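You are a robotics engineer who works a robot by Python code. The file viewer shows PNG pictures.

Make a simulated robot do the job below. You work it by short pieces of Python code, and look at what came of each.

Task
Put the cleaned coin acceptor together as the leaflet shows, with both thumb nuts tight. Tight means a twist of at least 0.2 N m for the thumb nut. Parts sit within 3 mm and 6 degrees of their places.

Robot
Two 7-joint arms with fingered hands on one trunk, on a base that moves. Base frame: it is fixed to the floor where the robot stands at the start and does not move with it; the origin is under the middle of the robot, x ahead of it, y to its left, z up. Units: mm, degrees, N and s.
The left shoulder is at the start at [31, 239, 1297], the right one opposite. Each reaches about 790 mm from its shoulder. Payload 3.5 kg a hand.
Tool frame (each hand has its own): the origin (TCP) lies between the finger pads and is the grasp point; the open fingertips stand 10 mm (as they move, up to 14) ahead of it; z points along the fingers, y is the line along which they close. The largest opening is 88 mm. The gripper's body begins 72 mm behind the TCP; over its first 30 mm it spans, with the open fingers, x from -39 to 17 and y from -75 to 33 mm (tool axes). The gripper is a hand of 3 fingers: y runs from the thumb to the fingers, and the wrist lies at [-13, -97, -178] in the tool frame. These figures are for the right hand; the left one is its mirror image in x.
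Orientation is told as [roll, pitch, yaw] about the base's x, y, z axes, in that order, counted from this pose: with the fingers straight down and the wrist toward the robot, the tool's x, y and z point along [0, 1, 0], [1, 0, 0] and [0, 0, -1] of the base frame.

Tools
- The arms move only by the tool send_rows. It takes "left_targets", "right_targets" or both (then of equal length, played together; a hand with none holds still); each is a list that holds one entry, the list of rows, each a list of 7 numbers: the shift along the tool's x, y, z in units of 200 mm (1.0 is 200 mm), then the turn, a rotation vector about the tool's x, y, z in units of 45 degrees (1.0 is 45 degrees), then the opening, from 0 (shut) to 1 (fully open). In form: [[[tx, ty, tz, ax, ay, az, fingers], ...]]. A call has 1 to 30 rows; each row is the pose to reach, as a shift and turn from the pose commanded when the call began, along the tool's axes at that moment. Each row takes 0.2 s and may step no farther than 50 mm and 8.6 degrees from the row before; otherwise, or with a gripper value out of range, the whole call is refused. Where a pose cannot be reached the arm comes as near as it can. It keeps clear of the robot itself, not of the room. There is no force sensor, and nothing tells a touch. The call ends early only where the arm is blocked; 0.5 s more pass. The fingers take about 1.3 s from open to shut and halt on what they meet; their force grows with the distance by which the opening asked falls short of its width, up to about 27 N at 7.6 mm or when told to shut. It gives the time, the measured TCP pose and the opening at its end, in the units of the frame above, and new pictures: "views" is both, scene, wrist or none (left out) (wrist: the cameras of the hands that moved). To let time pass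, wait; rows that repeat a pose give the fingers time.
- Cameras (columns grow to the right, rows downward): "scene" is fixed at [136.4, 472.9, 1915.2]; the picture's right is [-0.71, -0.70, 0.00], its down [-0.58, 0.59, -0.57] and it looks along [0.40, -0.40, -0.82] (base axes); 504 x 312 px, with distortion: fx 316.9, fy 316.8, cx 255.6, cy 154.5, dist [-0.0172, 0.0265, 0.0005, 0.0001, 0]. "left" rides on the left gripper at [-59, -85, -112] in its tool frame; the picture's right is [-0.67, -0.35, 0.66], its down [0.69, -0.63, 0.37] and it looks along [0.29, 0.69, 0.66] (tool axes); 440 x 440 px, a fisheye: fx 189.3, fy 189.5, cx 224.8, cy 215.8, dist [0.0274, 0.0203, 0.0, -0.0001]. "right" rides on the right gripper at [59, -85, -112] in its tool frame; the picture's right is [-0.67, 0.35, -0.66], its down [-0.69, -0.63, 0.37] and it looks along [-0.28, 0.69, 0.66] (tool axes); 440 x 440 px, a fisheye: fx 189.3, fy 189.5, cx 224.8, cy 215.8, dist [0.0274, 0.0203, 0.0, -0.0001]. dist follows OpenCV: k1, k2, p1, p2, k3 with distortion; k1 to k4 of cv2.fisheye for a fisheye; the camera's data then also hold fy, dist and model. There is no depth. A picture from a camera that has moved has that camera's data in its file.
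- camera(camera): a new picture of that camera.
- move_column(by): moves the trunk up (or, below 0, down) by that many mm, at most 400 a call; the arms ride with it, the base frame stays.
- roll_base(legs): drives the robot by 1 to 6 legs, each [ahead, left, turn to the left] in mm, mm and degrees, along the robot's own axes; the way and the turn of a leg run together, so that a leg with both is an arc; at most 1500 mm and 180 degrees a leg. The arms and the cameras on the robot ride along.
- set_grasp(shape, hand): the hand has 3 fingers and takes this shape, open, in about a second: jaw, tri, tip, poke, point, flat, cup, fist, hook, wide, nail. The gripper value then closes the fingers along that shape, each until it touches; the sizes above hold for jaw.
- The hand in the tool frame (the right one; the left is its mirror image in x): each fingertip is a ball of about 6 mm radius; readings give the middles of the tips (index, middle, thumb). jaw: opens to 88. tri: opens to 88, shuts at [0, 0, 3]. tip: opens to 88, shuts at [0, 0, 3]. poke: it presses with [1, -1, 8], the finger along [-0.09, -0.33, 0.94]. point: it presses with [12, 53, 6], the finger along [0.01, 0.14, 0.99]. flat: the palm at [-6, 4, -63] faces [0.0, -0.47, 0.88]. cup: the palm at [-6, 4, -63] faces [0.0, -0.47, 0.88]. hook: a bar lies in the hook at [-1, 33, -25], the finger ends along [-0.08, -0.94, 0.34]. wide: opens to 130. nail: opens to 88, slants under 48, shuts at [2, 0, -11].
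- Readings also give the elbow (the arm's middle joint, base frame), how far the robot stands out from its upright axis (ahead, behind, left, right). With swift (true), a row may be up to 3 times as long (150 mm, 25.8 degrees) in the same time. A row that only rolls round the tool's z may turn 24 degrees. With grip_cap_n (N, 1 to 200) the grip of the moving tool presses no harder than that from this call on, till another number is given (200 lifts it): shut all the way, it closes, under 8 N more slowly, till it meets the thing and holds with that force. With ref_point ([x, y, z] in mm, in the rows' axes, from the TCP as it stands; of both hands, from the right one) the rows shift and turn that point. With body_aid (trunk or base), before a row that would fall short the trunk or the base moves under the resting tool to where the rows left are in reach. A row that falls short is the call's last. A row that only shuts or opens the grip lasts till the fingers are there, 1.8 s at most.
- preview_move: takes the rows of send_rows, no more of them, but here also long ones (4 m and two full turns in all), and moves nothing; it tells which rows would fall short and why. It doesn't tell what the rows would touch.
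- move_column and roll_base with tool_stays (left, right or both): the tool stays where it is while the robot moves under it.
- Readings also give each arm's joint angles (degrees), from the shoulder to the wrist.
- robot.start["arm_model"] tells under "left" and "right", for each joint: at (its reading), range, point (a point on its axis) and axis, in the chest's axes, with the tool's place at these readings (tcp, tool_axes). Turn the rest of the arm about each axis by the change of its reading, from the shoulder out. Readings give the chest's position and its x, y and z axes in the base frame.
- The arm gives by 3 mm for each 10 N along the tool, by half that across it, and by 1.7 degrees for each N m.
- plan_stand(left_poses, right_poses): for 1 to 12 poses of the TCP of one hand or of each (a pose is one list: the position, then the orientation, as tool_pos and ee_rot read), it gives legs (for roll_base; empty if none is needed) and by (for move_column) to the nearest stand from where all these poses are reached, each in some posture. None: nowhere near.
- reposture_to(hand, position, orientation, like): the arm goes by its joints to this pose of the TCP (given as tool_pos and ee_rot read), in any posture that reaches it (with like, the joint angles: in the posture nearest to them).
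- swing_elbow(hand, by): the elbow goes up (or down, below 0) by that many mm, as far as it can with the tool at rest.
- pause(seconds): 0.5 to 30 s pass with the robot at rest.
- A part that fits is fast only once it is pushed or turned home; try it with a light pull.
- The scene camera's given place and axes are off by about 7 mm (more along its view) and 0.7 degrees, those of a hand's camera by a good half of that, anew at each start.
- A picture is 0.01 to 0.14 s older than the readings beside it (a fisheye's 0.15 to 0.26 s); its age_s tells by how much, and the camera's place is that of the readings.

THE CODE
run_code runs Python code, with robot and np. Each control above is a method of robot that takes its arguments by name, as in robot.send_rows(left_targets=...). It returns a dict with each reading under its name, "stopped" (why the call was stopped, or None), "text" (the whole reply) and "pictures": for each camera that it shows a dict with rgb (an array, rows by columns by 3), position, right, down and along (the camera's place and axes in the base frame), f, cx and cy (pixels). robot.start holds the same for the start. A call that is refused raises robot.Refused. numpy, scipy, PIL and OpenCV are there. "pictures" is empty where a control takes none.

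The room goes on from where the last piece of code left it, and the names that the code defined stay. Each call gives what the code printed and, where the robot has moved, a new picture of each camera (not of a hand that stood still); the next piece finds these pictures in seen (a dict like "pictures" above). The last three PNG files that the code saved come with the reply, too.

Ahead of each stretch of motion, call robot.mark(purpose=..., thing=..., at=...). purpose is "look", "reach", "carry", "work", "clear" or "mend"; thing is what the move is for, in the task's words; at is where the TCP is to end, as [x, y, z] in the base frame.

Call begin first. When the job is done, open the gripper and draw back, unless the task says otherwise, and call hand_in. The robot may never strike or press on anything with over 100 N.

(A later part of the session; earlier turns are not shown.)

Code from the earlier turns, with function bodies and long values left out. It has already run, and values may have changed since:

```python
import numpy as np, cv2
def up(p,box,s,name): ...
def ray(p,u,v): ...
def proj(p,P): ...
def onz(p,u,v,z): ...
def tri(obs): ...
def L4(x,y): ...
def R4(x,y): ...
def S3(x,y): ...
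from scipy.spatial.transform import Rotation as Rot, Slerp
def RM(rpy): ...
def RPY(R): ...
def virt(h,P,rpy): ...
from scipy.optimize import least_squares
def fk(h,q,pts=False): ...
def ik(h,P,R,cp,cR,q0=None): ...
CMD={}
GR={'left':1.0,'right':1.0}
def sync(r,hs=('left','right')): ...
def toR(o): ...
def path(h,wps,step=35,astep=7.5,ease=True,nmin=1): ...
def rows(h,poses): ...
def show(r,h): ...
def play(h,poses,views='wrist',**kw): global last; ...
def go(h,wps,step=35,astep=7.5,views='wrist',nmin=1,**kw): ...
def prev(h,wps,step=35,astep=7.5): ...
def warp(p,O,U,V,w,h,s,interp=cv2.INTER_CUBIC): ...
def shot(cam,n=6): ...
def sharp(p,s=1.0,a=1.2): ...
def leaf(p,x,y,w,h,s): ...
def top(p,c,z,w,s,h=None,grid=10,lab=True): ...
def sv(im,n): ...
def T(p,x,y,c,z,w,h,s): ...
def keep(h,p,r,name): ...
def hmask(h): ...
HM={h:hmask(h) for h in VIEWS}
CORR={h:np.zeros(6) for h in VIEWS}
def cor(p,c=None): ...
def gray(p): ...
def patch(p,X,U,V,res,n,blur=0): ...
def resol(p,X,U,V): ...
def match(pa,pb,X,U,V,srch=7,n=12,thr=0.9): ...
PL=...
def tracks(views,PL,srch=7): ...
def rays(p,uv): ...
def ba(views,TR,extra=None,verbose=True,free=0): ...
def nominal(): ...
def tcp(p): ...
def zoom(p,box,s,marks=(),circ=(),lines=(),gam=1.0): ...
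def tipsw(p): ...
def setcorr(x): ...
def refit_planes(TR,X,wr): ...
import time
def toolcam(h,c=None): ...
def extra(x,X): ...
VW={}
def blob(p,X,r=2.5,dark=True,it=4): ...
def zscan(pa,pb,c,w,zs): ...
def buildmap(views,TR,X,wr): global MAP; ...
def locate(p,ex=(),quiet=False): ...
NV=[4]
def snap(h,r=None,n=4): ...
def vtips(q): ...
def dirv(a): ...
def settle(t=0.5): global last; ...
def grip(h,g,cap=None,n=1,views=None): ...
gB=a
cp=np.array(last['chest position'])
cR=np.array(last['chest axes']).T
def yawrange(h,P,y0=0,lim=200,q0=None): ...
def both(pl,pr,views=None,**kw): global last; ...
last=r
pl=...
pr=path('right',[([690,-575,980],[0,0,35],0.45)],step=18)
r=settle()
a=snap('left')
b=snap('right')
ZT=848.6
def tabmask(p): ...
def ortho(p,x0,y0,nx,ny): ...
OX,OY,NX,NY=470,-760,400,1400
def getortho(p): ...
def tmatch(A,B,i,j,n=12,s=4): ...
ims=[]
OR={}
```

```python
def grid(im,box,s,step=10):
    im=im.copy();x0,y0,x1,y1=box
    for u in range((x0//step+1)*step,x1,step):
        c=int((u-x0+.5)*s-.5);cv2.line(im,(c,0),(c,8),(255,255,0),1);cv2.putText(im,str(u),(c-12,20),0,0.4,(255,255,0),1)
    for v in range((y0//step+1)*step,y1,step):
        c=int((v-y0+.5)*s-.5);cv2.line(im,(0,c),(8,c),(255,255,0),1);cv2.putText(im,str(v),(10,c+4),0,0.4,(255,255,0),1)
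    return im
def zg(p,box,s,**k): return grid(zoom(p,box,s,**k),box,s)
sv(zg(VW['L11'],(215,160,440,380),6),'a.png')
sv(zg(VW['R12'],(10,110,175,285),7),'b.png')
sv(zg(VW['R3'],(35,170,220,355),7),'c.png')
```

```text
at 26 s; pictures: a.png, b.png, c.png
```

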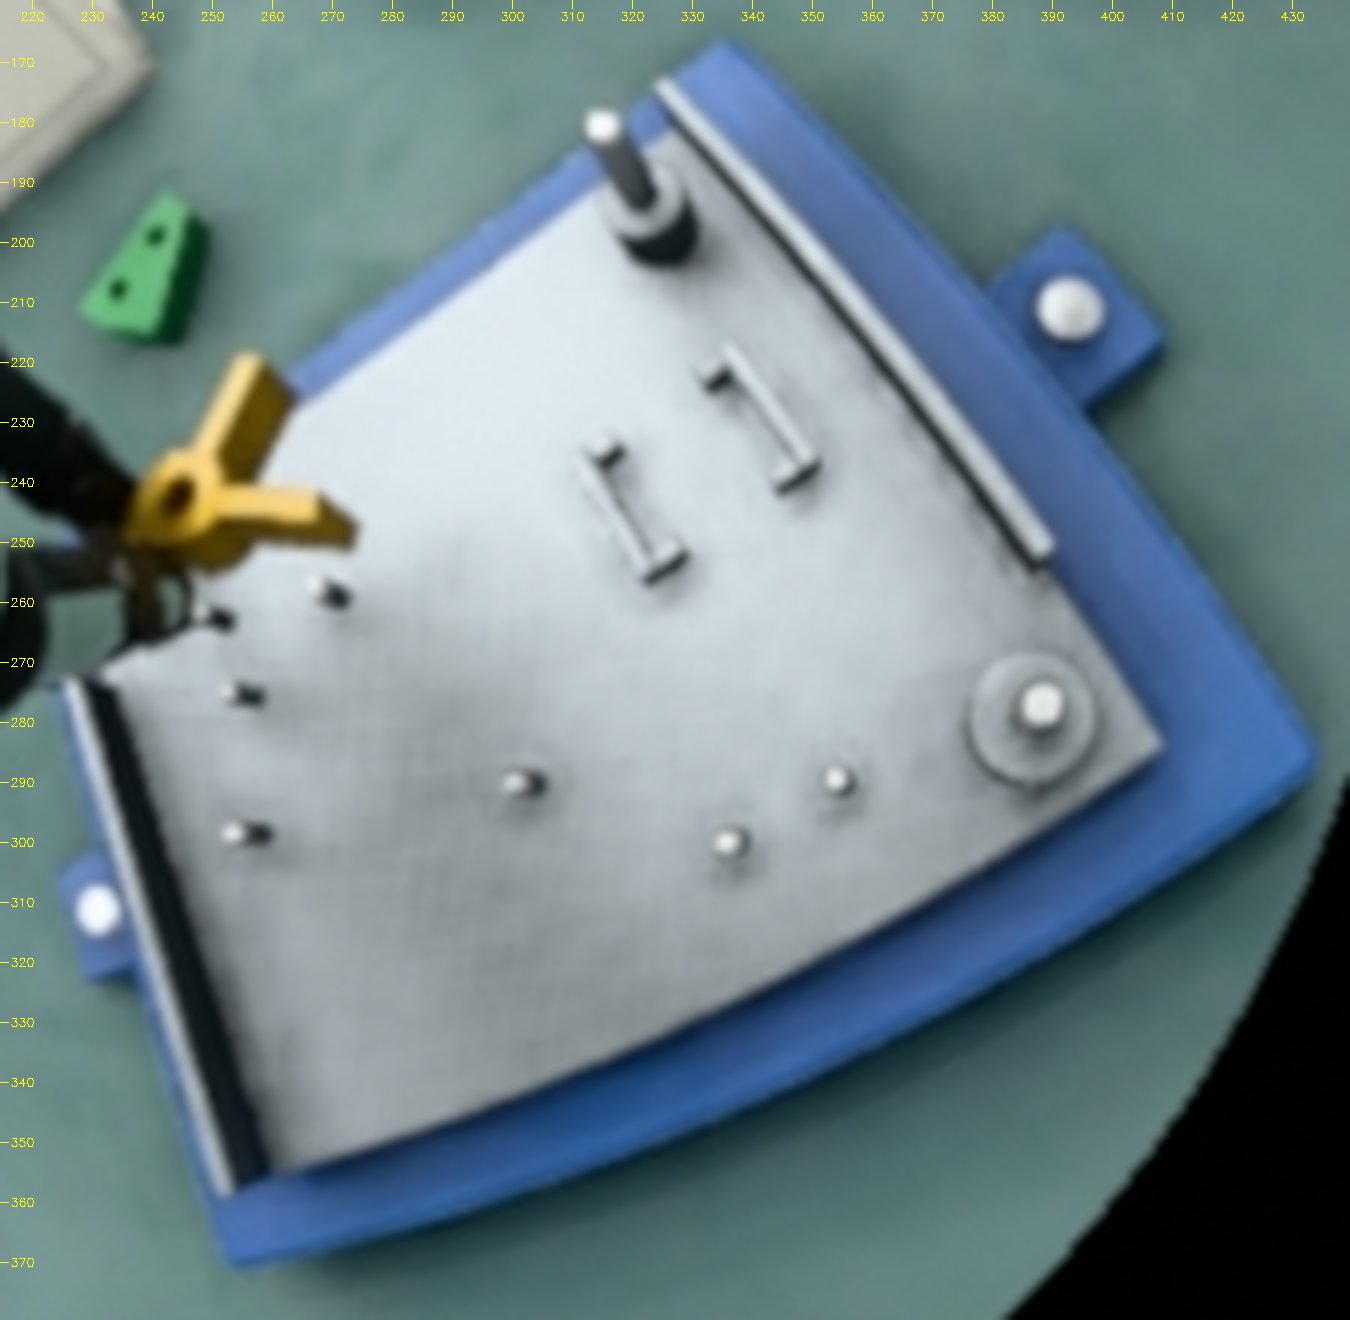

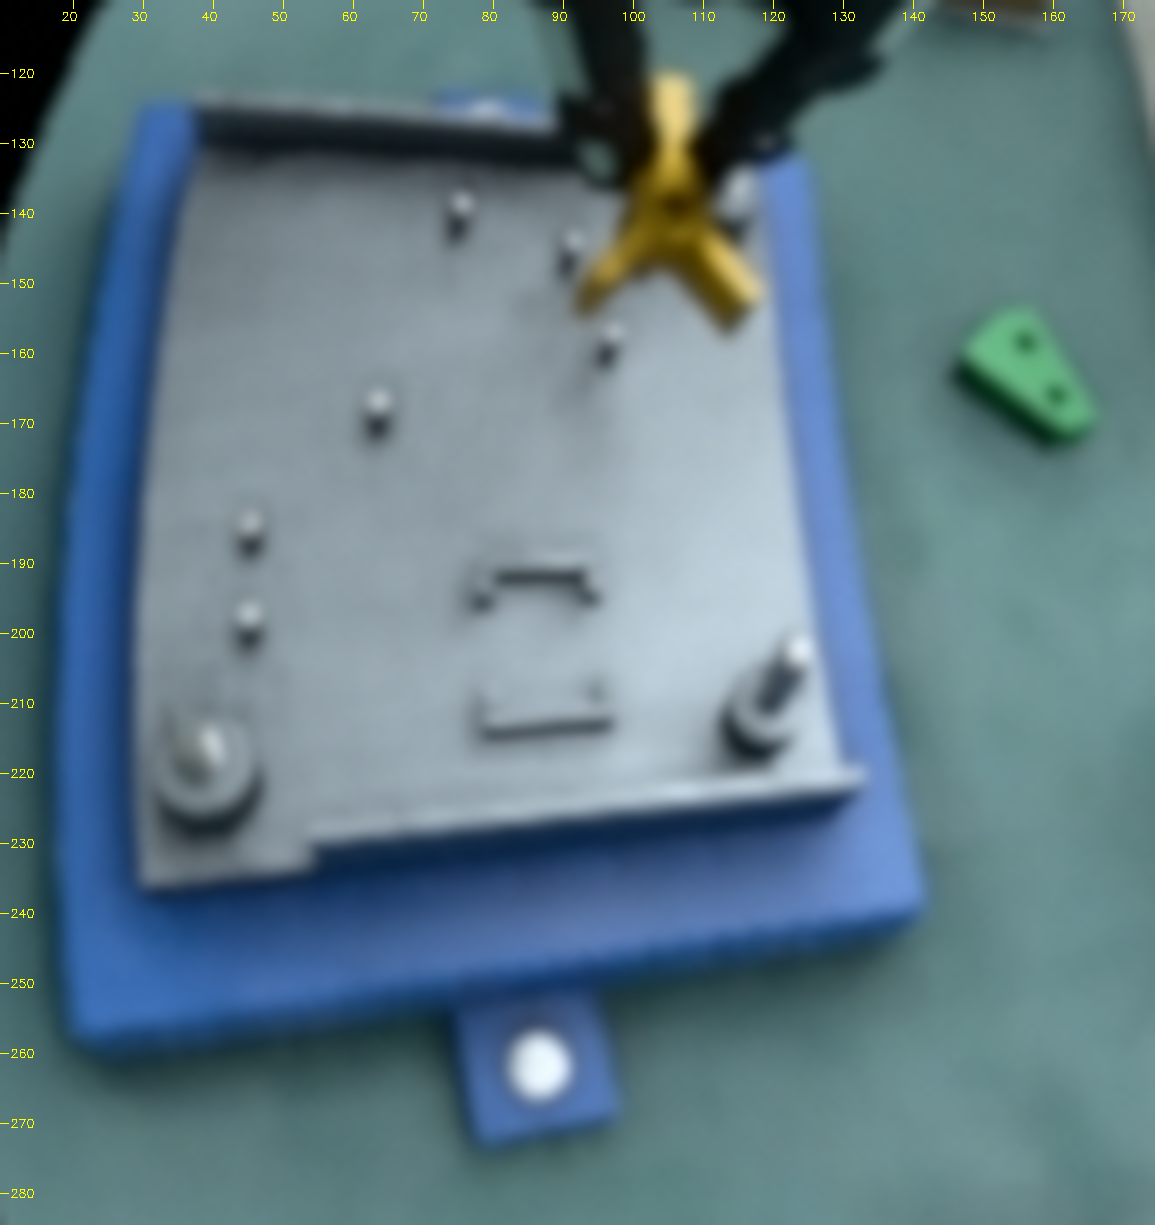

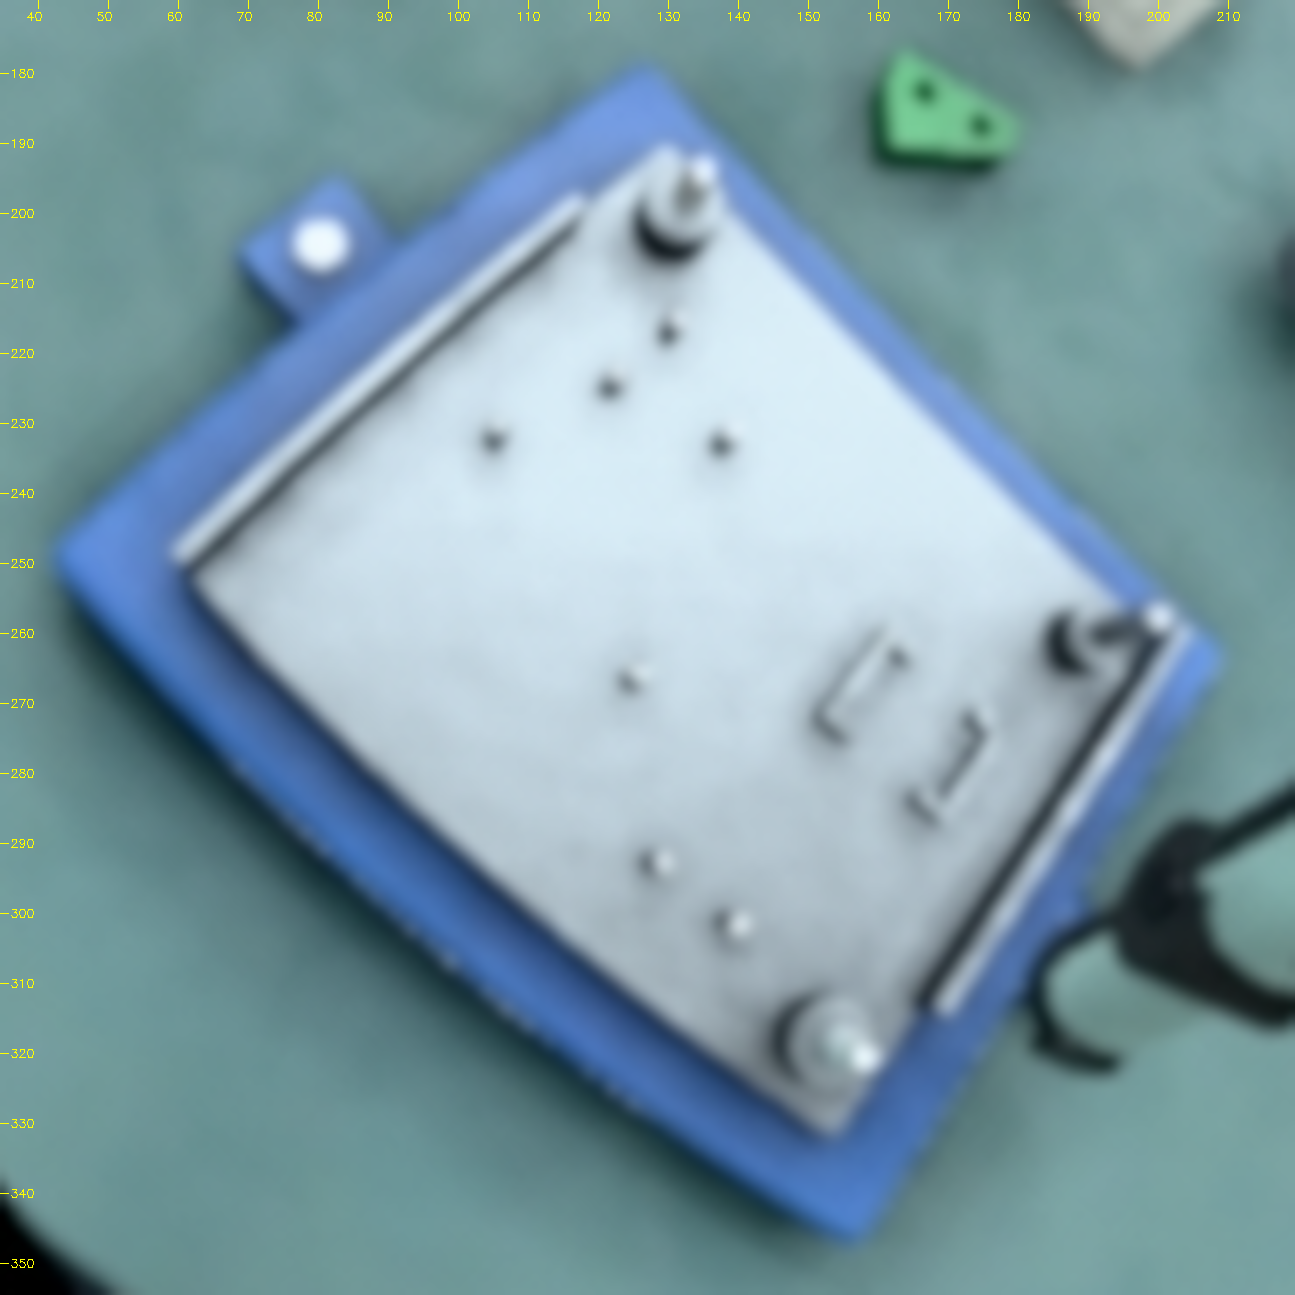

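```python
def px(box,s,x,y): return np.array([box[0]+(x+.5)/s-.5,box[1]+(y+.5)/s-.5])
def cen(p,uv,r,dark=False):
    g=gray(p);uv=np.array(uv,float)
    for _ in range(5):
        k=np.linspace(-1.7*r,1.7*r,35);xx,yy=np.meshgrid(k,k);A=cv2.remap(g,(uv[0]+xx).astype(np.float32),(uv[1]+yy).astype(np.float32),cv2.INTER_CUBIC);rr=np.hypot(xx,yy)
        if dark:A=-A
        bg=np.percentile(A[(rr>1.3*r)&(rr<1.7*r)],80);w=np.clip(A-bg,0,None)*(rr<1.3*r)
        if w.max()<=0: return uv
        w=np.clip(w-0.35*w.max(),0,0.4*w.max());uv=uv+[(w*xx).sum()/w.sum(),(w*yy).sum()/w.sum()]
    return uv
PICK={}
def pick(view,box,s,d):
    for k,v in d.items():
        uv=px(box,s,v[0],v[1])
        if len(v)>2:
            u2=cen(VW[view],uv,abs(v[2]),v[2]<0)
            if np.linalg.norm(u2-uv)>0.6: print('moved',view,k,u2-uv)
            uv=u2
        PICK.setdefault(k,{})[view]=uv
pick('L11',(215,160),6,dict(post=(602,125,2.6),tabR=(1070,309,5.3),tabL=(97,910,4),stud2=(1042,704,3.4),piv=(317,586),stop1=(203,607),stop2=(230,691),railL=(234,833),railR=(515,783),grL=(728,843,2),grR=(836,779,2),gh1=(119,290,-1.8),gh2=(156,236,-1.8),cFR=(1165,745)))
pick('R12',(10,110),7,dict(post=(799,650,2.2),tabR=(540,1066,4.6),piv=(614,331),stop2=(574,242),railL=(462,204),railR=(379,400),grL=(250,522),grR=(249,614),gh1=(1025,342,-1.8),gh2=(1057,395,-1.8),cFR=(138,889)))
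pick('R3',(35,170),7,dict(post=(1158,617,2),tabL=(321,244,4),stud2=(864,1056,2),grL=(664,861),grR=(739,923),gh1=(925,91,-1.8),gh2=(981,125,-1.8),cFR=(835,1138)))
for k,z,r_ in(('tabL',[615,-351,857],2.8),('tabR',[605,-538,857],2.8),('gh1',[742,-407,859],-1.3),('gh2',[747,-422,859],-1.3)):
    X_,e=tri([(VW[n],*u) for n,u in PICK[k].items()]);PICK[k]['R2']=cen(VW['R2'],proj(VW['R2'],X_),abs(r_),r_<0)
STALE={'L2':2.0,'L3':1.3,'L4':1.3,'R2':1.3,'R3':1.3,'R1':1.3,'L1':1.3}
def ba2(names,TR,prior=0.7):
    views=[VW[n] for n in names];nv=len(views)
    ti=np.array([k for k,t in enumerate(TR) for o in t[2]]);vi=np.array([o[0] for t in TR for o in t[2]]);uv=np.array([o[1] for t in TR for o in t[2]])
    sg=np.array([0.12 if t[0].startswith('leaf') else 0.25 for t in TR for o in t[2]]);dc=rays(views[0],uv)
    ps=np.concatenate([np.array([.1,.1,.1,1,1,1])*STALE.get(n,prior) for n in names])
    def solve(x):
        vs=[cor(p,(x[:6] if p['hand']=='left' else x[6:12])+x[12+6*i:18+6*i]) for i,p in enumerate(views)]
        C=np.array([np.stack([q['right'],q['down'],q['along']],1) for q in vs])[vi];Pc=np.array([q['position'] for q in vs])[vi]
        d=np.einsum('nij,nj->ni',C,dc);M=np.eye(3)-d[:,:,None]*d[:,None,:];w=np.ones(len(d))
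        for it in range(2):
            Mw=M*w[:,None,None];A=np.stack([np.bincount(ti,Mw[:,a,b]) for a in range(3) for b in range(3)],1).reshape(-1,3,3);mb=np.einsum('nij,nj->ni',Mw,Pc);b=np.stack([np.bincount(ti,mb[:,a]) for a in range(3)],1)
            X=np.linalg.solve(A+1e-9*np.eye(3),b[...,None])[...,0];D=X[ti]-Pc;L=np.linalg.norm(D,axis=1);w=(200/L)**2
        return X,np.einsum('nij,nj->ni',M,D)/L[:,None]*189
    def f(x):
        X,e=solve(x);return np.concatenate([(e/sg[:,None]).ravel(),x[:12]/np.array([.4,.4,.4,4,4,4]*2),x[12:]/ps,extra(x,X)])
    x0=np.r_[CORR['left'],CORR['right'],np.concatenate([p.get('d',np.zeros(6)) for p in views])]
    n1=3*len(ti)
    def loss(z):
        r=np.empty((3,len(z)));t=1+z;r[0]=2*(t**.5-1);r[1]=t**-.5;r[2]=-.5*t**-1.5
        r[0,n1:]=z[n1:];r[1,n1:]=1;r[2,n1:]=0;return r
    s=least_squares(f,x0,loss=loss,max_nfev=12);X,e=solve(s.x);en=np.linalg.norm(e,axis=1);sd=np.sqrt(np.diag(np.linalg.inv(s.jac.T@s.jac)))
    print('n',len(TR),len(en),'median px',np.median(en).round(3));print('left',s.x[:6],'sd',sd[:6]);print('right',s.x[6:12],'sd',sd[6:12])
    worst=np.zeros(len(TR));np.maximum.at(worst,ti,en);setcorr(s.x)
    for i,n in enumerate(names):
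        d=s.x[12+6*i:18+6*i];q=cor(views[i],CORR[views[i]['hand']]+d);q['d']=d;settool(q);VW[n]=q
    return X,worst
def settool(q):
    tc=toolcam(q['hand']);C=np.stack([q['right'],q['down'],q['along']],1)
    q['TR']=C@np.stack([tc['right'],tc['down'],tc['along']],0);q['TP']=q['position']-q['TR']@tc['position']
nominal()
names=['L0','L1','L2','L3','L4','L7','L10','L11','R0','R1','R2','R3','R12']
t0=time.time()
TRL=tracks([VW[n] for n in names],{k:PL[k] for k in('leafA','leafB')},3)
def ptr(names): return [(k,None,[(names.index(n),u) for n,u in d.items() if n in names]) for k,d in PICK.items() if sum(n in names for n in d)>1]
TP_=ptr(names);X,wr=ba2(names,TRL+TP_);print(time.time()-t0)
PT={}
for t,Y,w in zip(TP_,X[len(TRL):],wr[len(TRL):]): PT[t[0]]=Y;print(t[0],Y,w.round(2),len(t[2]))
for n in names: print(n,VW[n]['d'],VW[n]['TP']-VW[n]['P'])
```

```text
moved L11 tabR [-0.38 -0.48]
n 444 1890 median px 0.048
left [-0.2   0.26 -0.23 -2.18  0.57  4.14] sd [0.07 0.06 0.07 0.65 0.56 0.98]
right [-0.42  0.12  0.23 -1.3   1.57  8.06] sd [0.07 0.08 0.07 0.76 0.7  1.13]
11.04495096206665
post [ 652.95 -500.05  907.8 ] 0.33 3
tabR [ 608.47 -542.85  855.2 ] 0.15 3
tabL [ 619.51 -348.11  855.94] 0.09 3
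stud2 [ 566.2  -496.93  900.86] 0.1 2
piv [ 636.76 -426.97  885.39] 0.29 2
stop2 [ 630.99 -406.14  884.3 ] 0.27 2
railL [ 610.75 -397.36  884.01] 0.14 2
railR [ 595.7  -439.23  884.59] 0.26 2
grL [ 574.77 -459.35  884.6 ] 0.24 3
grR [ 573.99 -474.42  884.37] 0.25 3
gh1 [ 736.93 -408.16  860.05] 0.18 4
gh2 [ 741.37 -422.43  860.06] 0.16 4
cFR [ 553.58 -509.5   875.32] 0.17 3
L0 [-0.04  0.01 -0.04 -0.1   0.78 -0.48] [-0.83  0.32  0.05]
L1 [ 0.05  0.01 -0.02  0.57 -0.16  0.74] [ 0.16 -0.27 -1.03]
L2 [-0.13  0.06 -0.05  0.25 -0.55  3.34] [ 1.43  1.28 -1.12]
L3 [ 0.04  0.11 -0.07 -1.25  1.27  1.07] [-0.42  1.7  -0.61]
L4 [ 0.08  0.27  0.06 -1.01 -0.05 -0.68] [0.3  0.03 0.85]
L7 [-0.02 -0.06 -0.04  0.47 -0.45 -0.62] [ 0.36 -0.85  0.6 ]
L10 [ 0.07 -0.01  0.1  -0.55 -0.32  0.5 ] [0.07 0.37 0.28]
L11 [-0.04 -0.07 -0.01  0.1  -0.72  0.08] [ 1.13 -0.59 -1.13]
R0 [-0.02  0.03 -0.02  0.66  1.32  0.75] [-0.65 -1.21 -0.46]
R1 [ 0.08 -0.14  0.04  1.69  0.86  0.46] [ 0.59 -0.22 -0.06]
R2 [-0.15  0.02 -0.16 -0.35 -2.25 -0.8 ] [0.53 3.79 0.62]
R3 [ 0.07  0.07  0.04 -0.37  0.51 -0.14] [-0.5  -1.83 -0.03]
R12 [ 0.   -0.02  0.05 -1.08 -0.69 -0.34] [ 0.61 -0.42  0.4 ]
at 26 s; pictures: none, as the robot has not moved
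```

```python
from matplotlib.path import Path as MPath
```

```text
Traceback (most recent call last):
  File "code30", line 2, in <module>
    from matplotlib.path import Path as MPath
ModuleNotFoundError: No module named 'matplotlib'
at 26 s; pictures: none, as the robot has not moved
```

```python
def circ2(c,r,n=24,a0=0,a1=360):
    t=np.radians(np.linspace(a0,a1,n,endpoint=(a1-a0)%360!=0));return np.c_[c[0]+r*np.cos(t),c[1]+r*np.sin(t)]
def inpoly(poly,Q):
    x,y=Q[:,0:1],Q[:,1:2];a=poly;b=np.roll(poly,-1,0)
    return (((a[:,1]>y)!=(b[:,1]>y))&(x<(b[:,0]-a[:,0])*(y-a[:,1])/(b[:,1]-a[:,1]+1e-12)+a[:,0])).sum(1)%2==1
def samples(model,cam,ns=None):
    """model: dict(out=ccw polygon, H, holes=[(x,y,r)]); origin on the top face. cam: camera in the model's frame.
    gives list of (kind,index,frac) for visible edge points"""
    P=model['out'];H=model['H'];S=[]
    for i in range(len(P)):
        a,b=P[i],P[(i+1)%len(P)];L=np.linalg.norm(b-a);n=max(1,int(L/1.5));nrm=np.array([b[1]-a[1],a[0]-b[0]])/L
        for f in (np.arange(n)+.5)/n:
            if L>6 and min(f,1-f)*L<1.2: continue
            X=a+(b-a)*f;S.append(('t',i,f))
            v=cam-np.r_[X,-H];v=v/v[2]
            if nrm@v[:2]*H>2.2 and not inpoly(P,X+nrm*.05+np.linspace(0,H,12)[:,None]*v[:2]).any(): S.append(('b',i,f))
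    for i in range(len(P)):
        e0=P[i]-P[i-1];e1=P[(i+1)%len(P)]-P[i];e0=e0/np.linalg.norm(e0);e1=e1/np.linalg.norm(e1)
        if e0[0]*e1[1]-e0[1]*e1[0]<0.5: continue
        v=cam-np.r_[P[i],-H/2];v=v/v[2];s0=np.array([e0[1],-e0[0]])@v[:2];s1=np.array([e1[1],-e1[0]])@v[:2]
        if s0*s1<0 and np.linalg.norm(v[:2])*H>4:
            for f in(.3,.5,.7):
                if not inpoly(P,P[i]+np.linspace(.3,H*f,8)[:,None]*v[:2]).any(): S.append(('v',i,f))
    for j,h in enumerate(model.get('holes',[])):
        for f in np.arange(10)/10: S.append(('h',j,f))
    return S
def spts(model,S):
    P=model['out'];H=model['H'];X=[];T_=[]
    for k,i,f in S:
        if k in'tb':
            a,b=P[i],P[(i+1)%len(P)];X.append([*(a+(b-a)*f),0 if k=='t' else -H]);T_.append([*((b-a)/np.linalg.norm(b-a)),0])
        elif k=='v': X.append([*P[i],-H*f]);T_.append([0,0,1])
        else:
            x,y,r=model['holes'][i];c,s=np.cos(2*np.pi*f),np.sin(2*np.pi*f);X.append([x+r*c,y+r*s,0]);T_.append([-s,c,0])
    return np.array(X),np.array(T_,float)
def findedge(p,uv,nn,rng,thr=6):
    if 'f32' not in p: p['f32']=cv2.GaussianBlur(p['rgb'].astype(np.float32),(0,0),0.4)
    k=np.arange(-rng-.75,rng+.76,0.125);G=(uv[:,None,:]+k[None,:,None]*nn[:,None,:]).astype(np.float32)
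    A=cv2.remap(p['f32'],G[...,0],G[...,1],cv2.INTER_CUBIC);D=np.linalg.norm(A[:,8:]-A[:,:-8],axis=2);kk=k[4:-4];off=np.zeros(len(uv));w=np.zeros(len(uv))
    for i,d in enumerate(D):
        pk=[j for j in range(1,len(d)-1) if d[j]>=d[j-1] and d[j]>d[j+1] and d[j]>max(thr,0.35*d.max())]
        if not pk: continue
        j=min(pk,key=lambda j:abs(kk[j])-0.02*d[j]);off[i]=kk[j]+0.125*0.5*(d[j-1]-d[j+1])/(d[j-1]-2*d[j]+d[j+1]-1e-9);w[i]=min(1,d[j]/25)
    return off,w
def pose6(v): return np.array(v[:3],float),Rot.from_euler('xyz',v[3:6],degrees=True).as_matrix()
def fit(mk,views,v0,dims=(),sig=(3,3,3,5,5,10),dsig=None,ok=None,rngs=(2.5,1.5,1.0,1.0),ex=None,quiet=False):
    """mk(dims)->model; v0: x,y,z,roll,pitch,yaw of the top face's origin"""
    v0=np.r_[v0,dims].astype(float);v=v0.copy();sg=np.r_[sig,[] if not len(dims) else (dsig if dsig is not None else np.ones(len(dims)))]
    for rng in rngs:
        M=mk(v[6:]);t,R=pose6(v);ob=[]
        for p in views:
            S=samples(M,R.T@(p['position']-t));X,T_=spts(M,S)
            if ok is not None:
                m=ok(p,X,X@R.T+t);S=[s for s,q in zip(S,m) if q];X,T_=X[m],T_[m]
            uv=proj(p,X@R.T+t);tt=proj(p,(X+.1*T_)@R.T+t)-uv;nn=np.c_[tt[:,1],-tt[:,0]];nn/=np.linalg.norm(nn,axis=1)[:,None]
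            off,w=findedge(p,uv,nn,rng);ob.append((p,S,uv+nn*off[:,None],nn,w))
        def f(v):
            M=mk(v[6:]);t,R=pose6(v)
            return np.concatenate([((proj(p,spts(M,S)[0]@R.T+t)-u)*nn).sum(1)*w/0.3 for p,S,u,nn,w in ob]+[(v-v0)/sg]+([ex(v)] if ex else []))
        s=least_squares(f,v,loss='soft_l1',max_nfev=15);v=s.x
    sd=np.sqrt(np.diag(np.linalg.inv(s.jac.T@s.jac)))
    if not quiet: print('fit',v,'\n  sd',sd,'n',[int((o[4]>0).sum()) for o in ob],'med px',np.median(np.abs(s.fun[:-len(v)][np.abs(s.fun[:-len(v)])>0])).round(2)*.3)
    return v
def wire(M,v):
    t,R=pose6(v);P=M['out'];P=np.vstack([P,P[:1]]);L=[np.c_[P,np.zeros(len(P))]@R.T+t,np.c_[P,np.full(len(P),-M['H'])]@R.T+t]
    for x,y,r in M.get('holes',[]): c=circ2((x,y),r,17,0,359.9);L.append(np.c_[c,np.zeros(len(c))]@R.T+t)
    return L
def around(p,X,hw,s,**k):
    u,v=np.round(proj(p,X)).astype(int);u=int(np.clip(u,hw,440-hw));v=int(np.clip(v,hw,440-hw));box=(u-hw,v-hw,u+hw,v+hw);return zg(p,box,s,**k)
def cradleM(d):
    H,Rh,tl,tw,al,aw,an,hr=d;o=[]
    def arm(a,l,w):
        u=dirv(a)[:2];n=np.array([-u[1],u[0]]);r0=np.sqrt(Rh**2-w**2);return [u*r0-n*w,u*l-n*w,u*l+n*w,u*r0+n*w]
    A=[(0,tl,tw),(180-an,al,aw),(180+an,al,aw),(360,tl,tw)]
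    for (a,l,w),(a2,l2,w2),n in zip(A[:-1],A[1:],(7,4,7)):
        o+=arm(a,l,w);o+=list(circ2((0,0),Rh,n,a+np.degrees(np.arcsin(w/Rh)),a2-np.degrees(np.arcsin(w2/Rh)))[1:-1])
    return dict(out=np.array(o),H=H,holes=[(0,0,hr)])
def nohand(p,X,W):
    uv=np.round(proj(p,W)).astype(int).clip(0,439);return HM[p['hand']][uv[:,1],uv[:,0]]>0
v=fit(cradleM,[VW['L4'],VW['L7'],VW['L3']],[758.2,135.6,859.5,0,0,138.3],dims=[11,7,25,3,21,2,42,2.25],sig=(3,3,2,.01,.01,5),dsig=[1,1,2,1,2,1,3,1],ok=lambda p,X,W:(X[:,0]<15)|(p['name']!='L7'))
CD=v[6:];vC0=v[:6];M=cradleM(CD)
sv(np.hstack([around(VW[n],v[:3],32,10,lines=wire(M,v)) for n in('L4','L7')]),'a.png')
def held(qa,v,qb):
    """pose v seen with tool pose qa -> pose with tool pose qb"""
    t,R=pose6(v);A=qb[1]@qa[1].T;return np.r_[qb[0]+A@(t-qa[0]),Rot.from_matrix(A@R).as_euler('xyz',degrees=True)]
TT=lambda n:(VW[n]['TP'],VW[n]['TR'])
okC=lambda p,X,W:(X[:,0]<1.5)|((p['hand']=='right')&(X[:,0]>14)&(X[:,2]>-1))
v9=fit(lambda d:M,[VW['L9']],vC0,sig=(2,2,.2,2,2,5),ok=okC)
v11=held(TT('L9'),v9,TT('L11'));v11[5]-=8;print(v11)
v11=fit(lambda d:M,[VW['L11'],VW['R12']],v11,ok=okC)
sv(np.hstack([around(VW[n],v11[:3],32,10,lines=wire(M,v11),gam=.8) for n in('L11','R12')]),'b.png')
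print('in tool',VW['L11']['TR'].T@(v11[:3]-VW['L11']['TP']),VW['L9']['TR'].T@(v9[:3]-VW['L9']['TP']))
```

```text
fit [758.88 135.15 859.91  -0.    -0.   137.49  10.25   7.14  26.37   3.12  20.78   2.09  38.75   2.47] 
  sd [0.08 0.19 0.32 0.01 0.01 0.14 0.16 0.07 0.2  0.06 0.12 0.05 0.27 0.09] n [110, 93, 117] med px 0.183
fit [758.53 135.38 859.84   1.07  -1.88 136.78] 
  sd [0.09 0.16 0.21 0.48 0.68 0.34] n [69] med px 0.144
[ 639.12 -428.75  922.17    1.02   -1.79   85.25]
fit [ 640.43 -428.81  921.72    6.68   -3.9    87.79] 
  sd [0.1  0.1  0.17 0.4  0.47 0.22] n [73, 84] med px 0.213
in tool [-11.11   0.55   1.28] [-10.94  -0.75   0.83]
at 26 s; pictures: a.png, b.png
```

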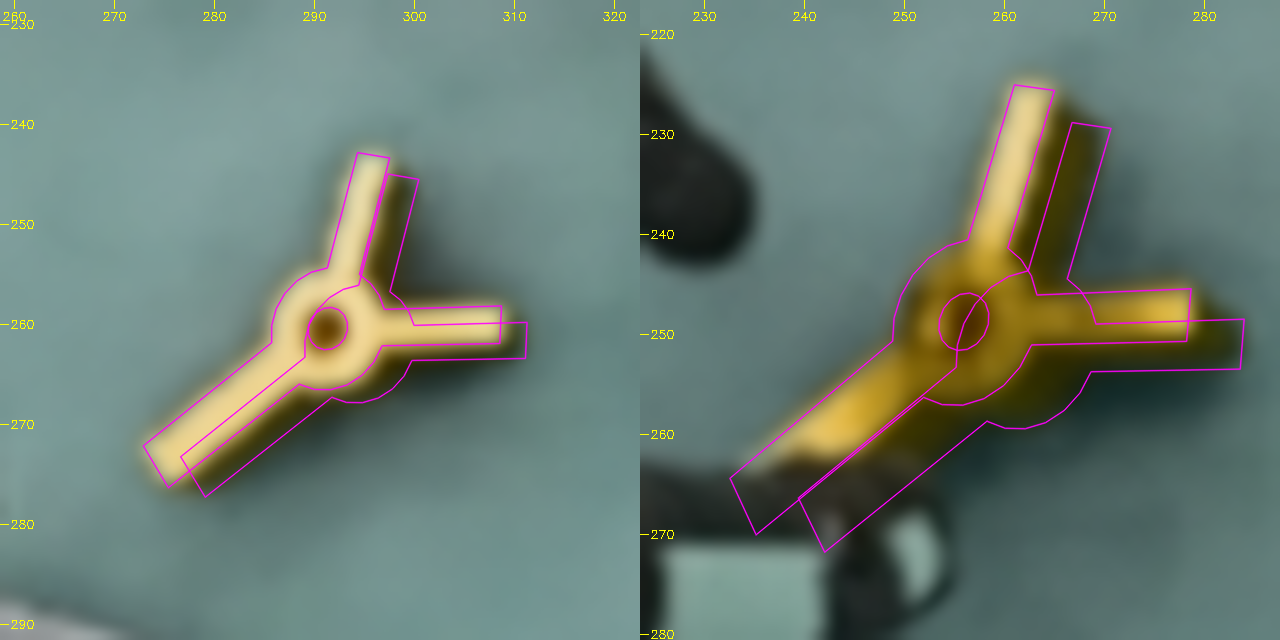

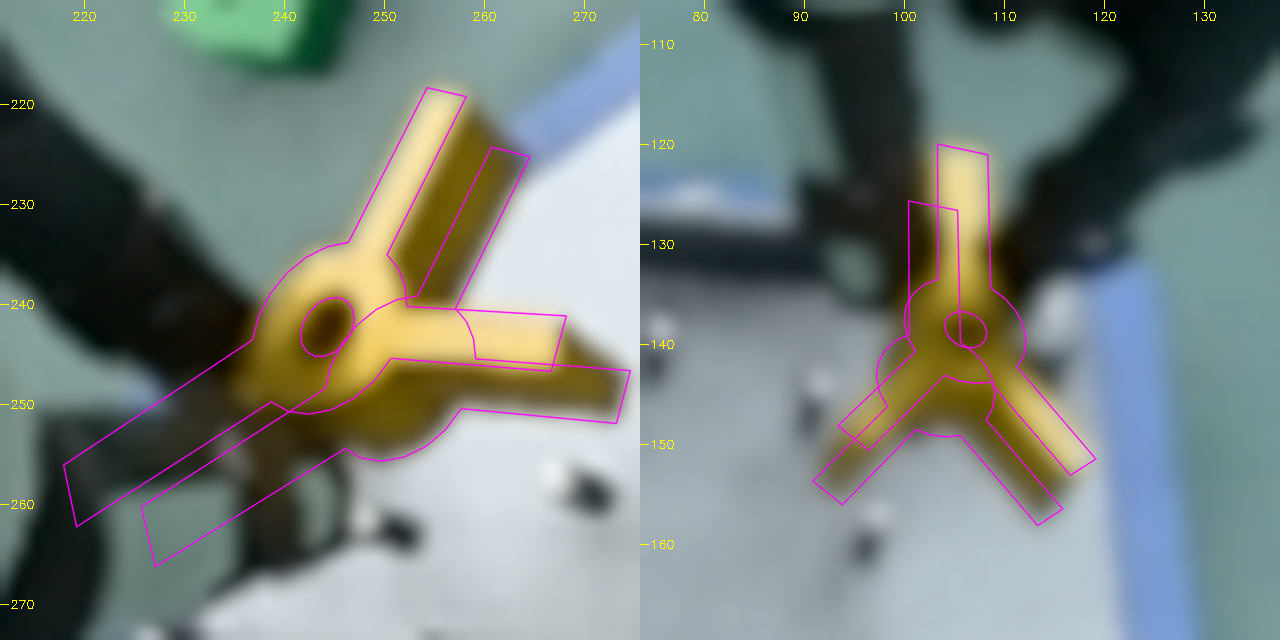

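```python
ZP=875.4
def axis_xy(k,X0,views,zs=878.5,r=1.7):
    A=[];b=[]
    for n in views:
        p=VW[n];uv=cen(p,proj(p,[X0[0],X0[1],zs]),r,True);d=ray(p,*uv);nn=np.array([-d[1],d[0]]);nn/=np.linalg.norm(nn);w=200/np.linalg.norm(p['position']-X0)
        A.append(nn*w);b.append(nn@p['position'][:2]*w)
    A=np.array(A);b=np.array(b);xy=np.linalg.lstsq(A,b,rcond=None)[0];return xy,A@xy-b
PT['stop1']=onz(VW['L11'],*PICK['stop1']['L11'],884.5)
for k in('piv','stop2','railL','railR'): print(k,PT[k],axis_xy(k,PT[k],['L11','R12','R3']))
print(PT['stop1'],axis_xy('stop1',PT['stop1'],['L11','R3']))
def pinl(X,r=1.6,z0=ZP,z1=884.5):
    c=circ2(X[:2],r,17,0,359.9);return [np.c_[c,np.full(17,z0)],np.c_[c,np.full(17,z1)]]
Ls=sum([pinl(PT[k]) for k in('piv','stop1','stop2','railL','railR')],[])
sv(np.hstack([around(VW[n],PT['piv']+[-5,8,-4],18,13,lines=Ls) for n in('L11','R12','R3')]),'a.png')
```

```text
piv [ 636.76 -426.97  885.39] (array([ 636.45, -426.76]), array([-0.06,  0.06,  0.05]))
stop2 [ 630.99 -406.14  884.3 ] (array([ 630.78, -406.19]), array([-0.01,  0.01,  0.01]))
railL [ 610.75 -397.36  884.01] (array([ 610.27, -398.06]), array([ 0.01, -0.01, -0.  ]))
railR [ 595.7  -439.23  884.59] (array([ 595.43, -439.78]), array([-0.12,  0.18,  0.1 ]))
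[ 645.75 -407.87  884.5 ] (array([ 645.18, -407.01]), array([-0., -0.]))
at 26 s; pictures: a.png
```

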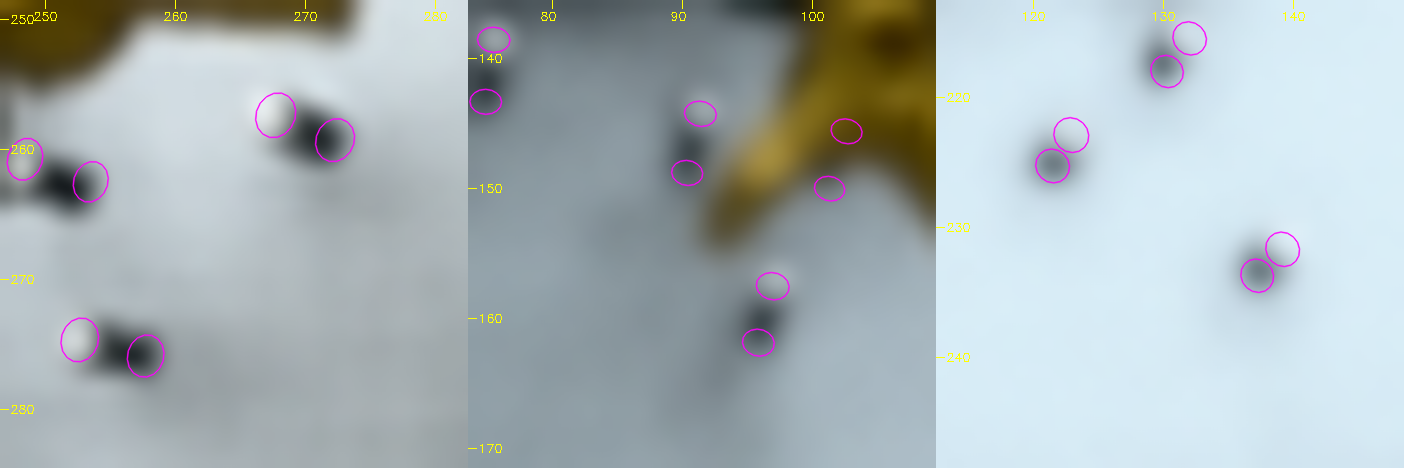

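```python
refit_planes(TRL,X[:len(TRL)],wr[:len(TRL)]);buildmap([VW[n] for n in names],TRL,X[:len(TRL)],wr[:len(TRL)])
PIN=dict(piv=np.array([636.5,-426.8]),railL=np.array([610.35,-397.85]),railR=np.array([595.5,-439.6]))
LM={k:dict(X=PT[k],refs=list(PICK[k])) for k in('post','tabR','tabL','stud2','grL','grR','gh1','gh2','railL','railR','cFR')}
EX,EY=np.array([1.,0,0]),np.array([0,1.,0])
def lmobs(q,srch=3,skip=()):
    o=[]
    for k,l in LM.items():
        if k in skip: continue
        Y=l['X'];u=proj(q,Y)
        if not(5<u[0]<434 and 5<u[1]<434) or HM[q['hand']][int(u[1]),int(u[0])]==0: continue
        dq=q['position']-Y;dq/=np.linalg.norm(dq)
        ref=max(l['refs'],key=lambda n:(VW[n]['position']-Y)@dq/np.linalg.norm(VW[n]['position']-Y))
        if (VW[ref]['position']-Y)@dq/np.linalg.norm(VW[ref]['position']-Y)<np.cos(np.radians(l.get('ang',25))): continue
        m=match(VW[ref],q,Y,EX,EY,srch,n=l.get('n',9),thr=0.85)
        if m is not None: o.append((k,Y,m))
    return o
def snap(h,r=None,n=4,skip=()):
    NV[0]+=1;p=keep(h,shot(h,n),r or last,h[0].upper()+str(NV[0]));q=locate(p,quiet=True);o=lmobs(q,skip=skip)
    q=locate(p,[(Y,m) for k,Y,m in o]);q['lm']=o
    if o: print('   lm',{k:np.round(proj(q,Y)-m,1).tolist() for k,Y,m in o})
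    return q
def aim(h,q,v,vt):
    """commanded pose that takes a held part from pose v (seen in view q) to pose vt"""
    t,R=pose6(v);t2,R2=pose6(vt);A=R2@R.T;P,Rc=CMD[h]
    return t2+A@(q['TP']-t)-(q['TP']-P),A@Rc
Pn,Rn=aim('left',VW['L11'],v11,[636.5,-426.8,897,0,0,86.8]);print(Pn,RPY(Rn))
r=go('left',[(Pn,Rn)],step=9,astep=3,views=None);settle()
a=snap('left');b=snap('right')
v=held(TT('L11'),v11,TT(a['name']));print(v)
v=fit(lambda d:M,[a,b],v,ok=okC,rngs=(1.5,1,1));va=v
Ls=sum([pinl([*PIN['piv']],2,875.7),pinl(PT['stop1'],2),pinl(PT['stop2'],2)],[])
sv(np.hstack([around(q,v[:3],32,10,lines=wire(M,v)+Ls,gam=.8) for q in(a,b)]),'b.png')
```

```text
leafA 207 0.07121342585334195 (array([ 982.31,  454.82, 1121.91]), array([-0.03, -1.  , -0.  ]), array([-0.5 ,  0.02, -0.86]))
leafB 223 0.19353895567119717 (array([ 970.64,  -55.26, 1117.68]), array([-0.05, -1.  ,  0.01]), array([-0.5 ,  0.02, -0.86]))
map 359
[ 634.22 -414.9   899.3 ] [-4.71 -6.14  4.04]
left t 27.3 pos [ 634.2 -414.1  899.2] err [-0.02  0.8  -0.1 ] rot [-4.8, -6.1, 4.1] gap 0.0 q [68.3, 7.7, -71.7, 93.2, 57.1, -117.4, 135.1]  
L13 n 74 res 0.07 vis tcp [ 635.03 -415.4   897.32] [-4.75 -6.11  4.15] | vis-cmd [ 0.81 -0.49 -1.98] vis-read [ 0.73 -1.4  -1.88] vis-camread [ 0.62 -0.89  1.01]
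   lm {'post': [0.2, -0.1], 'tabR': [-0.0, 0.2], 'grR': [0.0, -0.3], 'gh2': [-0.2, 0.1]}
R14 n 78 res 0.08 vis tcp [ 689.09 -579.18  981.12] [ 0.18  0.02 35.03] | vis-cmd [-0.91 -4.18  1.12] vis-read [-0.01 -0.38  0.32] vis-camread [ 0.11 -0.07 -0.07]
   lm {'post': [-0.0, -0.1], 'tabR': [-0.1, 0.0], 'grL': [0.0, 0.1], 'grR': [0.2, 0.1], 'gh1': [-0.1, -0.1], 'gh2': [-0.0, -0.0], 'railR': [-0.3, 0.2], 'cFR': [-0.1, 0.0]}
[ 636.42 -426.5   897.02    0.15   -0.09   87.  ]
fit [ 636.99 -426.44  896.63   -1.54   -1.54   87.55] 
  sd [0.13 0.14 0.27 0.82 0.89 0.32] n [39, 66] med px 0.21
at 28 s; pictures: scene, left, b.png
```

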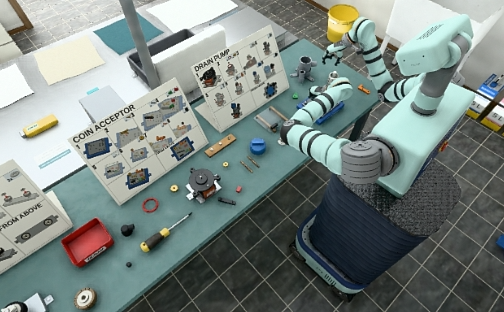

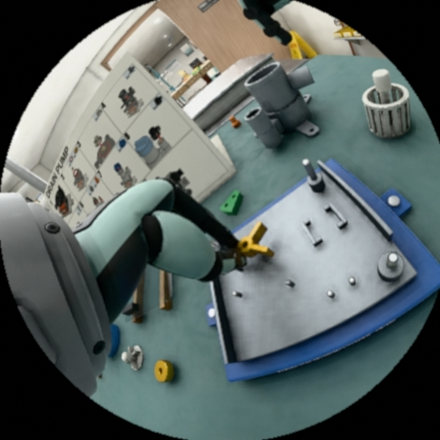

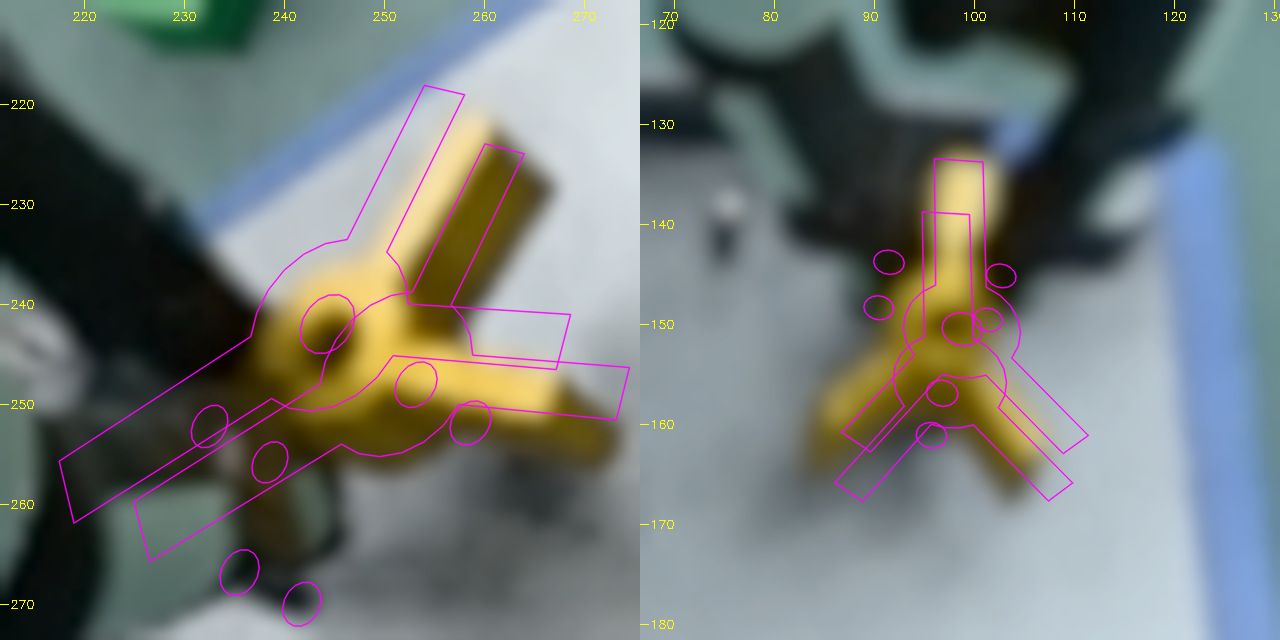

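```python
print(last['left_fingertips'],last['left_finger_gap'])
v=va.copy();v[5]-=9;v[0]-=1.5
v=fit(lambda d:M,[a,b],v,ok=okC,rngs=(3,2,1.5,1,1),sig=(3,3,3,8,8,10));va=v
sv(np.hstack([around(q,v[:3],32,10,lines=wire(M,v)+Ls,gam=.7) for q in(a,b)]),'b.png')
sv(np.hstack([around(q,v[:3],45,8,gam=.5) for q in(a,b)]),'a.png')
print('in tool',a['TR'].T@(v[:3]-a['TP']),vtips(a))
```

```text
[[-0.8, 6.0, 4.3], [6.2, -1.6, -48.7], [1.0, -6.4, 1.8]] 0.0
fit [ 634.97 -426.06  897.12    1.53   -2.57   79.77] 
  sd [0.08 0.07 0.13 0.4  0.46 0.22] n [71, 90] med px 0.15
in tool [-10.58  -0.85   0.99] [array([ 641.51, -416.08,  893.77]), array([ 627.61, -405.7 ,  944.9 ]), array([ 628.82, -415.  ,  894.77])]
at 28 s; pictures: b.png, a.png
```

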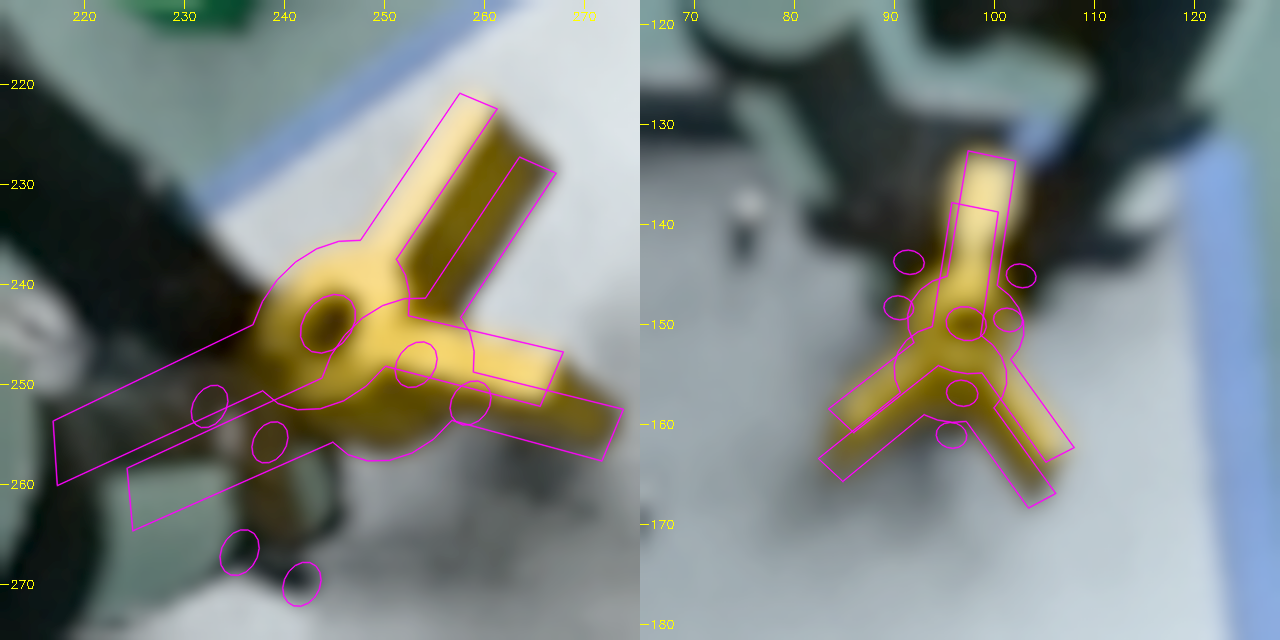

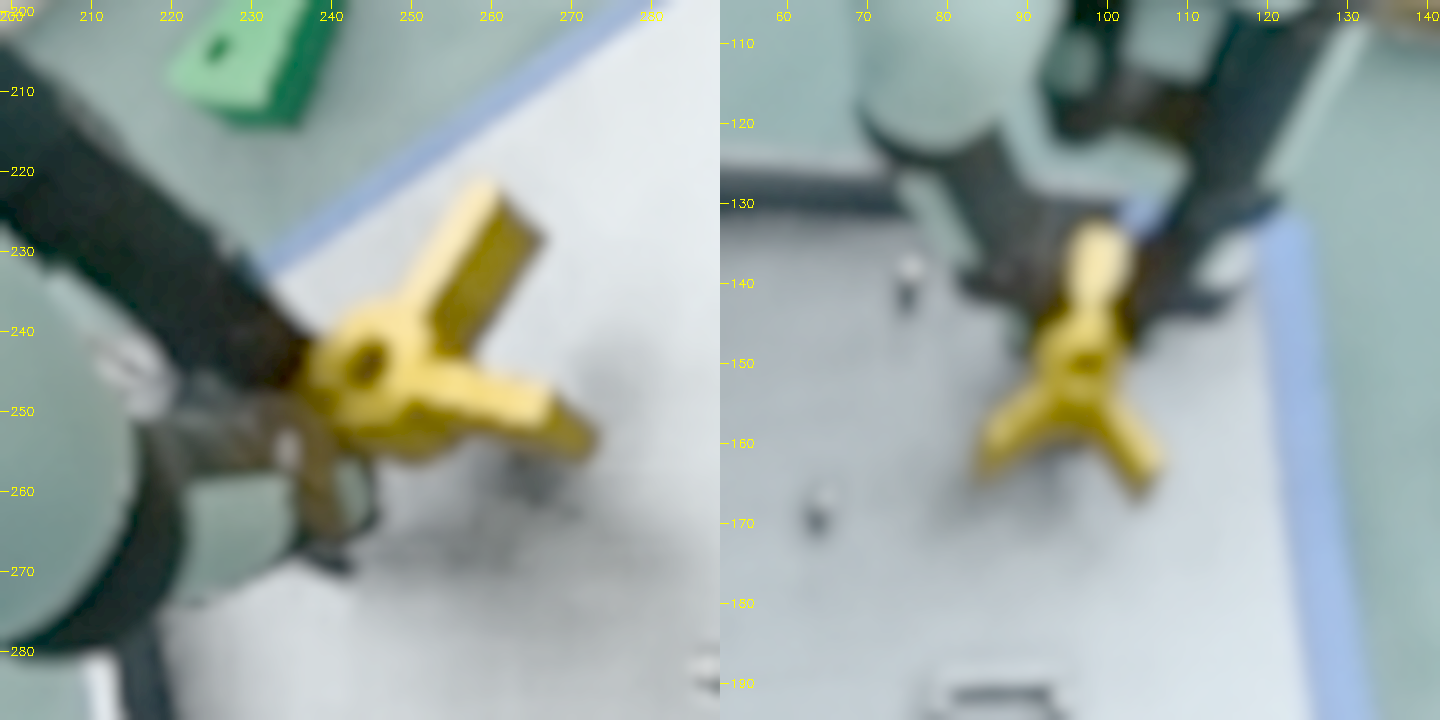

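```python
Pn,Rn=aim('left',a,va,[636.5,-426.8,896.2,0.5,-0.8,86.3]);print(Pn,RPY(Rn))
r=go('left',[(Pn,Rn)],step=3,astep=2,views=None);settle()
a0=a;a=snap('left');b=snap('right')
v=held(TT(a0['name']),va,TT(a['name']));print(v)
v=fit(lambda d:M,[a,b],v,ok=okC,rngs=(3,2,1.5,1,1));va=v
t,R=pose6(v);print('hole bottom',t-R[:,2]*M['H'])
sv(np.hstack([around(q,v[:3],32,10,lines=wire(M,v)+Ls,gam=.8) for q in(a,b)]),'b.png')
```

```text
[ 634.55 -415.71  898.02] [-6.69 -6.69 10.76]
left t 29.1 pos [ 634.6 -414.4  898.9] err [0.05 1.31 0.88] rot [-6.7, -6.8, 10.7] gap 0.0 q [66.5, 5.3, -70.3, 91.6, 56.8, -123.2, 142.3]  
L15 n 83 res 0.06 vis tcp [ 635.34 -415.69  896.99] [-6.57 -6.82 10.71] | vis-cmd [ 0.79  0.02 -1.03] vis-read [ 0.74 -1.39 -1.81] vis-camread [ 0.43 -0.75 -0.28]
   lm {'post': [0.5, -0.1], 'tabR': [0.1, 0.1], 'stud2': [-0.2, -0.1], 'grL': [-0.0, 0.1], 'grR': [0.0, -0.2], 'gh2': [-0.2, 0.1]}
R16 n 79 res 0.07 vis tcp [ 689.1  -579.13  981.1 ] [ 0.17  0.02 35.02] | vis-cmd [-0.9  -4.13  1.1 ] vis-read [ 0.   -0.43  0.3 ] vis-camread [ 0.11 -0.11 -0.1 ]
   lm {'post': [-0.0, -0.0], 'tabR': [-0.1, 0.0], 'grL': [-0.0, 0.0], 'grR': [0.1, 0.1], 'gh1': [-0.1, -0.1], 'gh2': [-0.0, -0.0], 'railL': [0.1, 0.2], 'railR': [-0.2, 0.1], 'cFR': [-0.1, 0.0]}
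[ 636.45 -426.29  897.12    0.38   -0.99   86.16]
fit [ 636.43 -426.76  896.95   -5.69    1.1    82.55] 
  sd [0.17 0.16 0.29 0.88 0.64 0.41] n [53, 61] med px 0.267
hole bottom [ 637.41 -427.09  886.76]
at 30 s; pictures: scene, left, b.png
```

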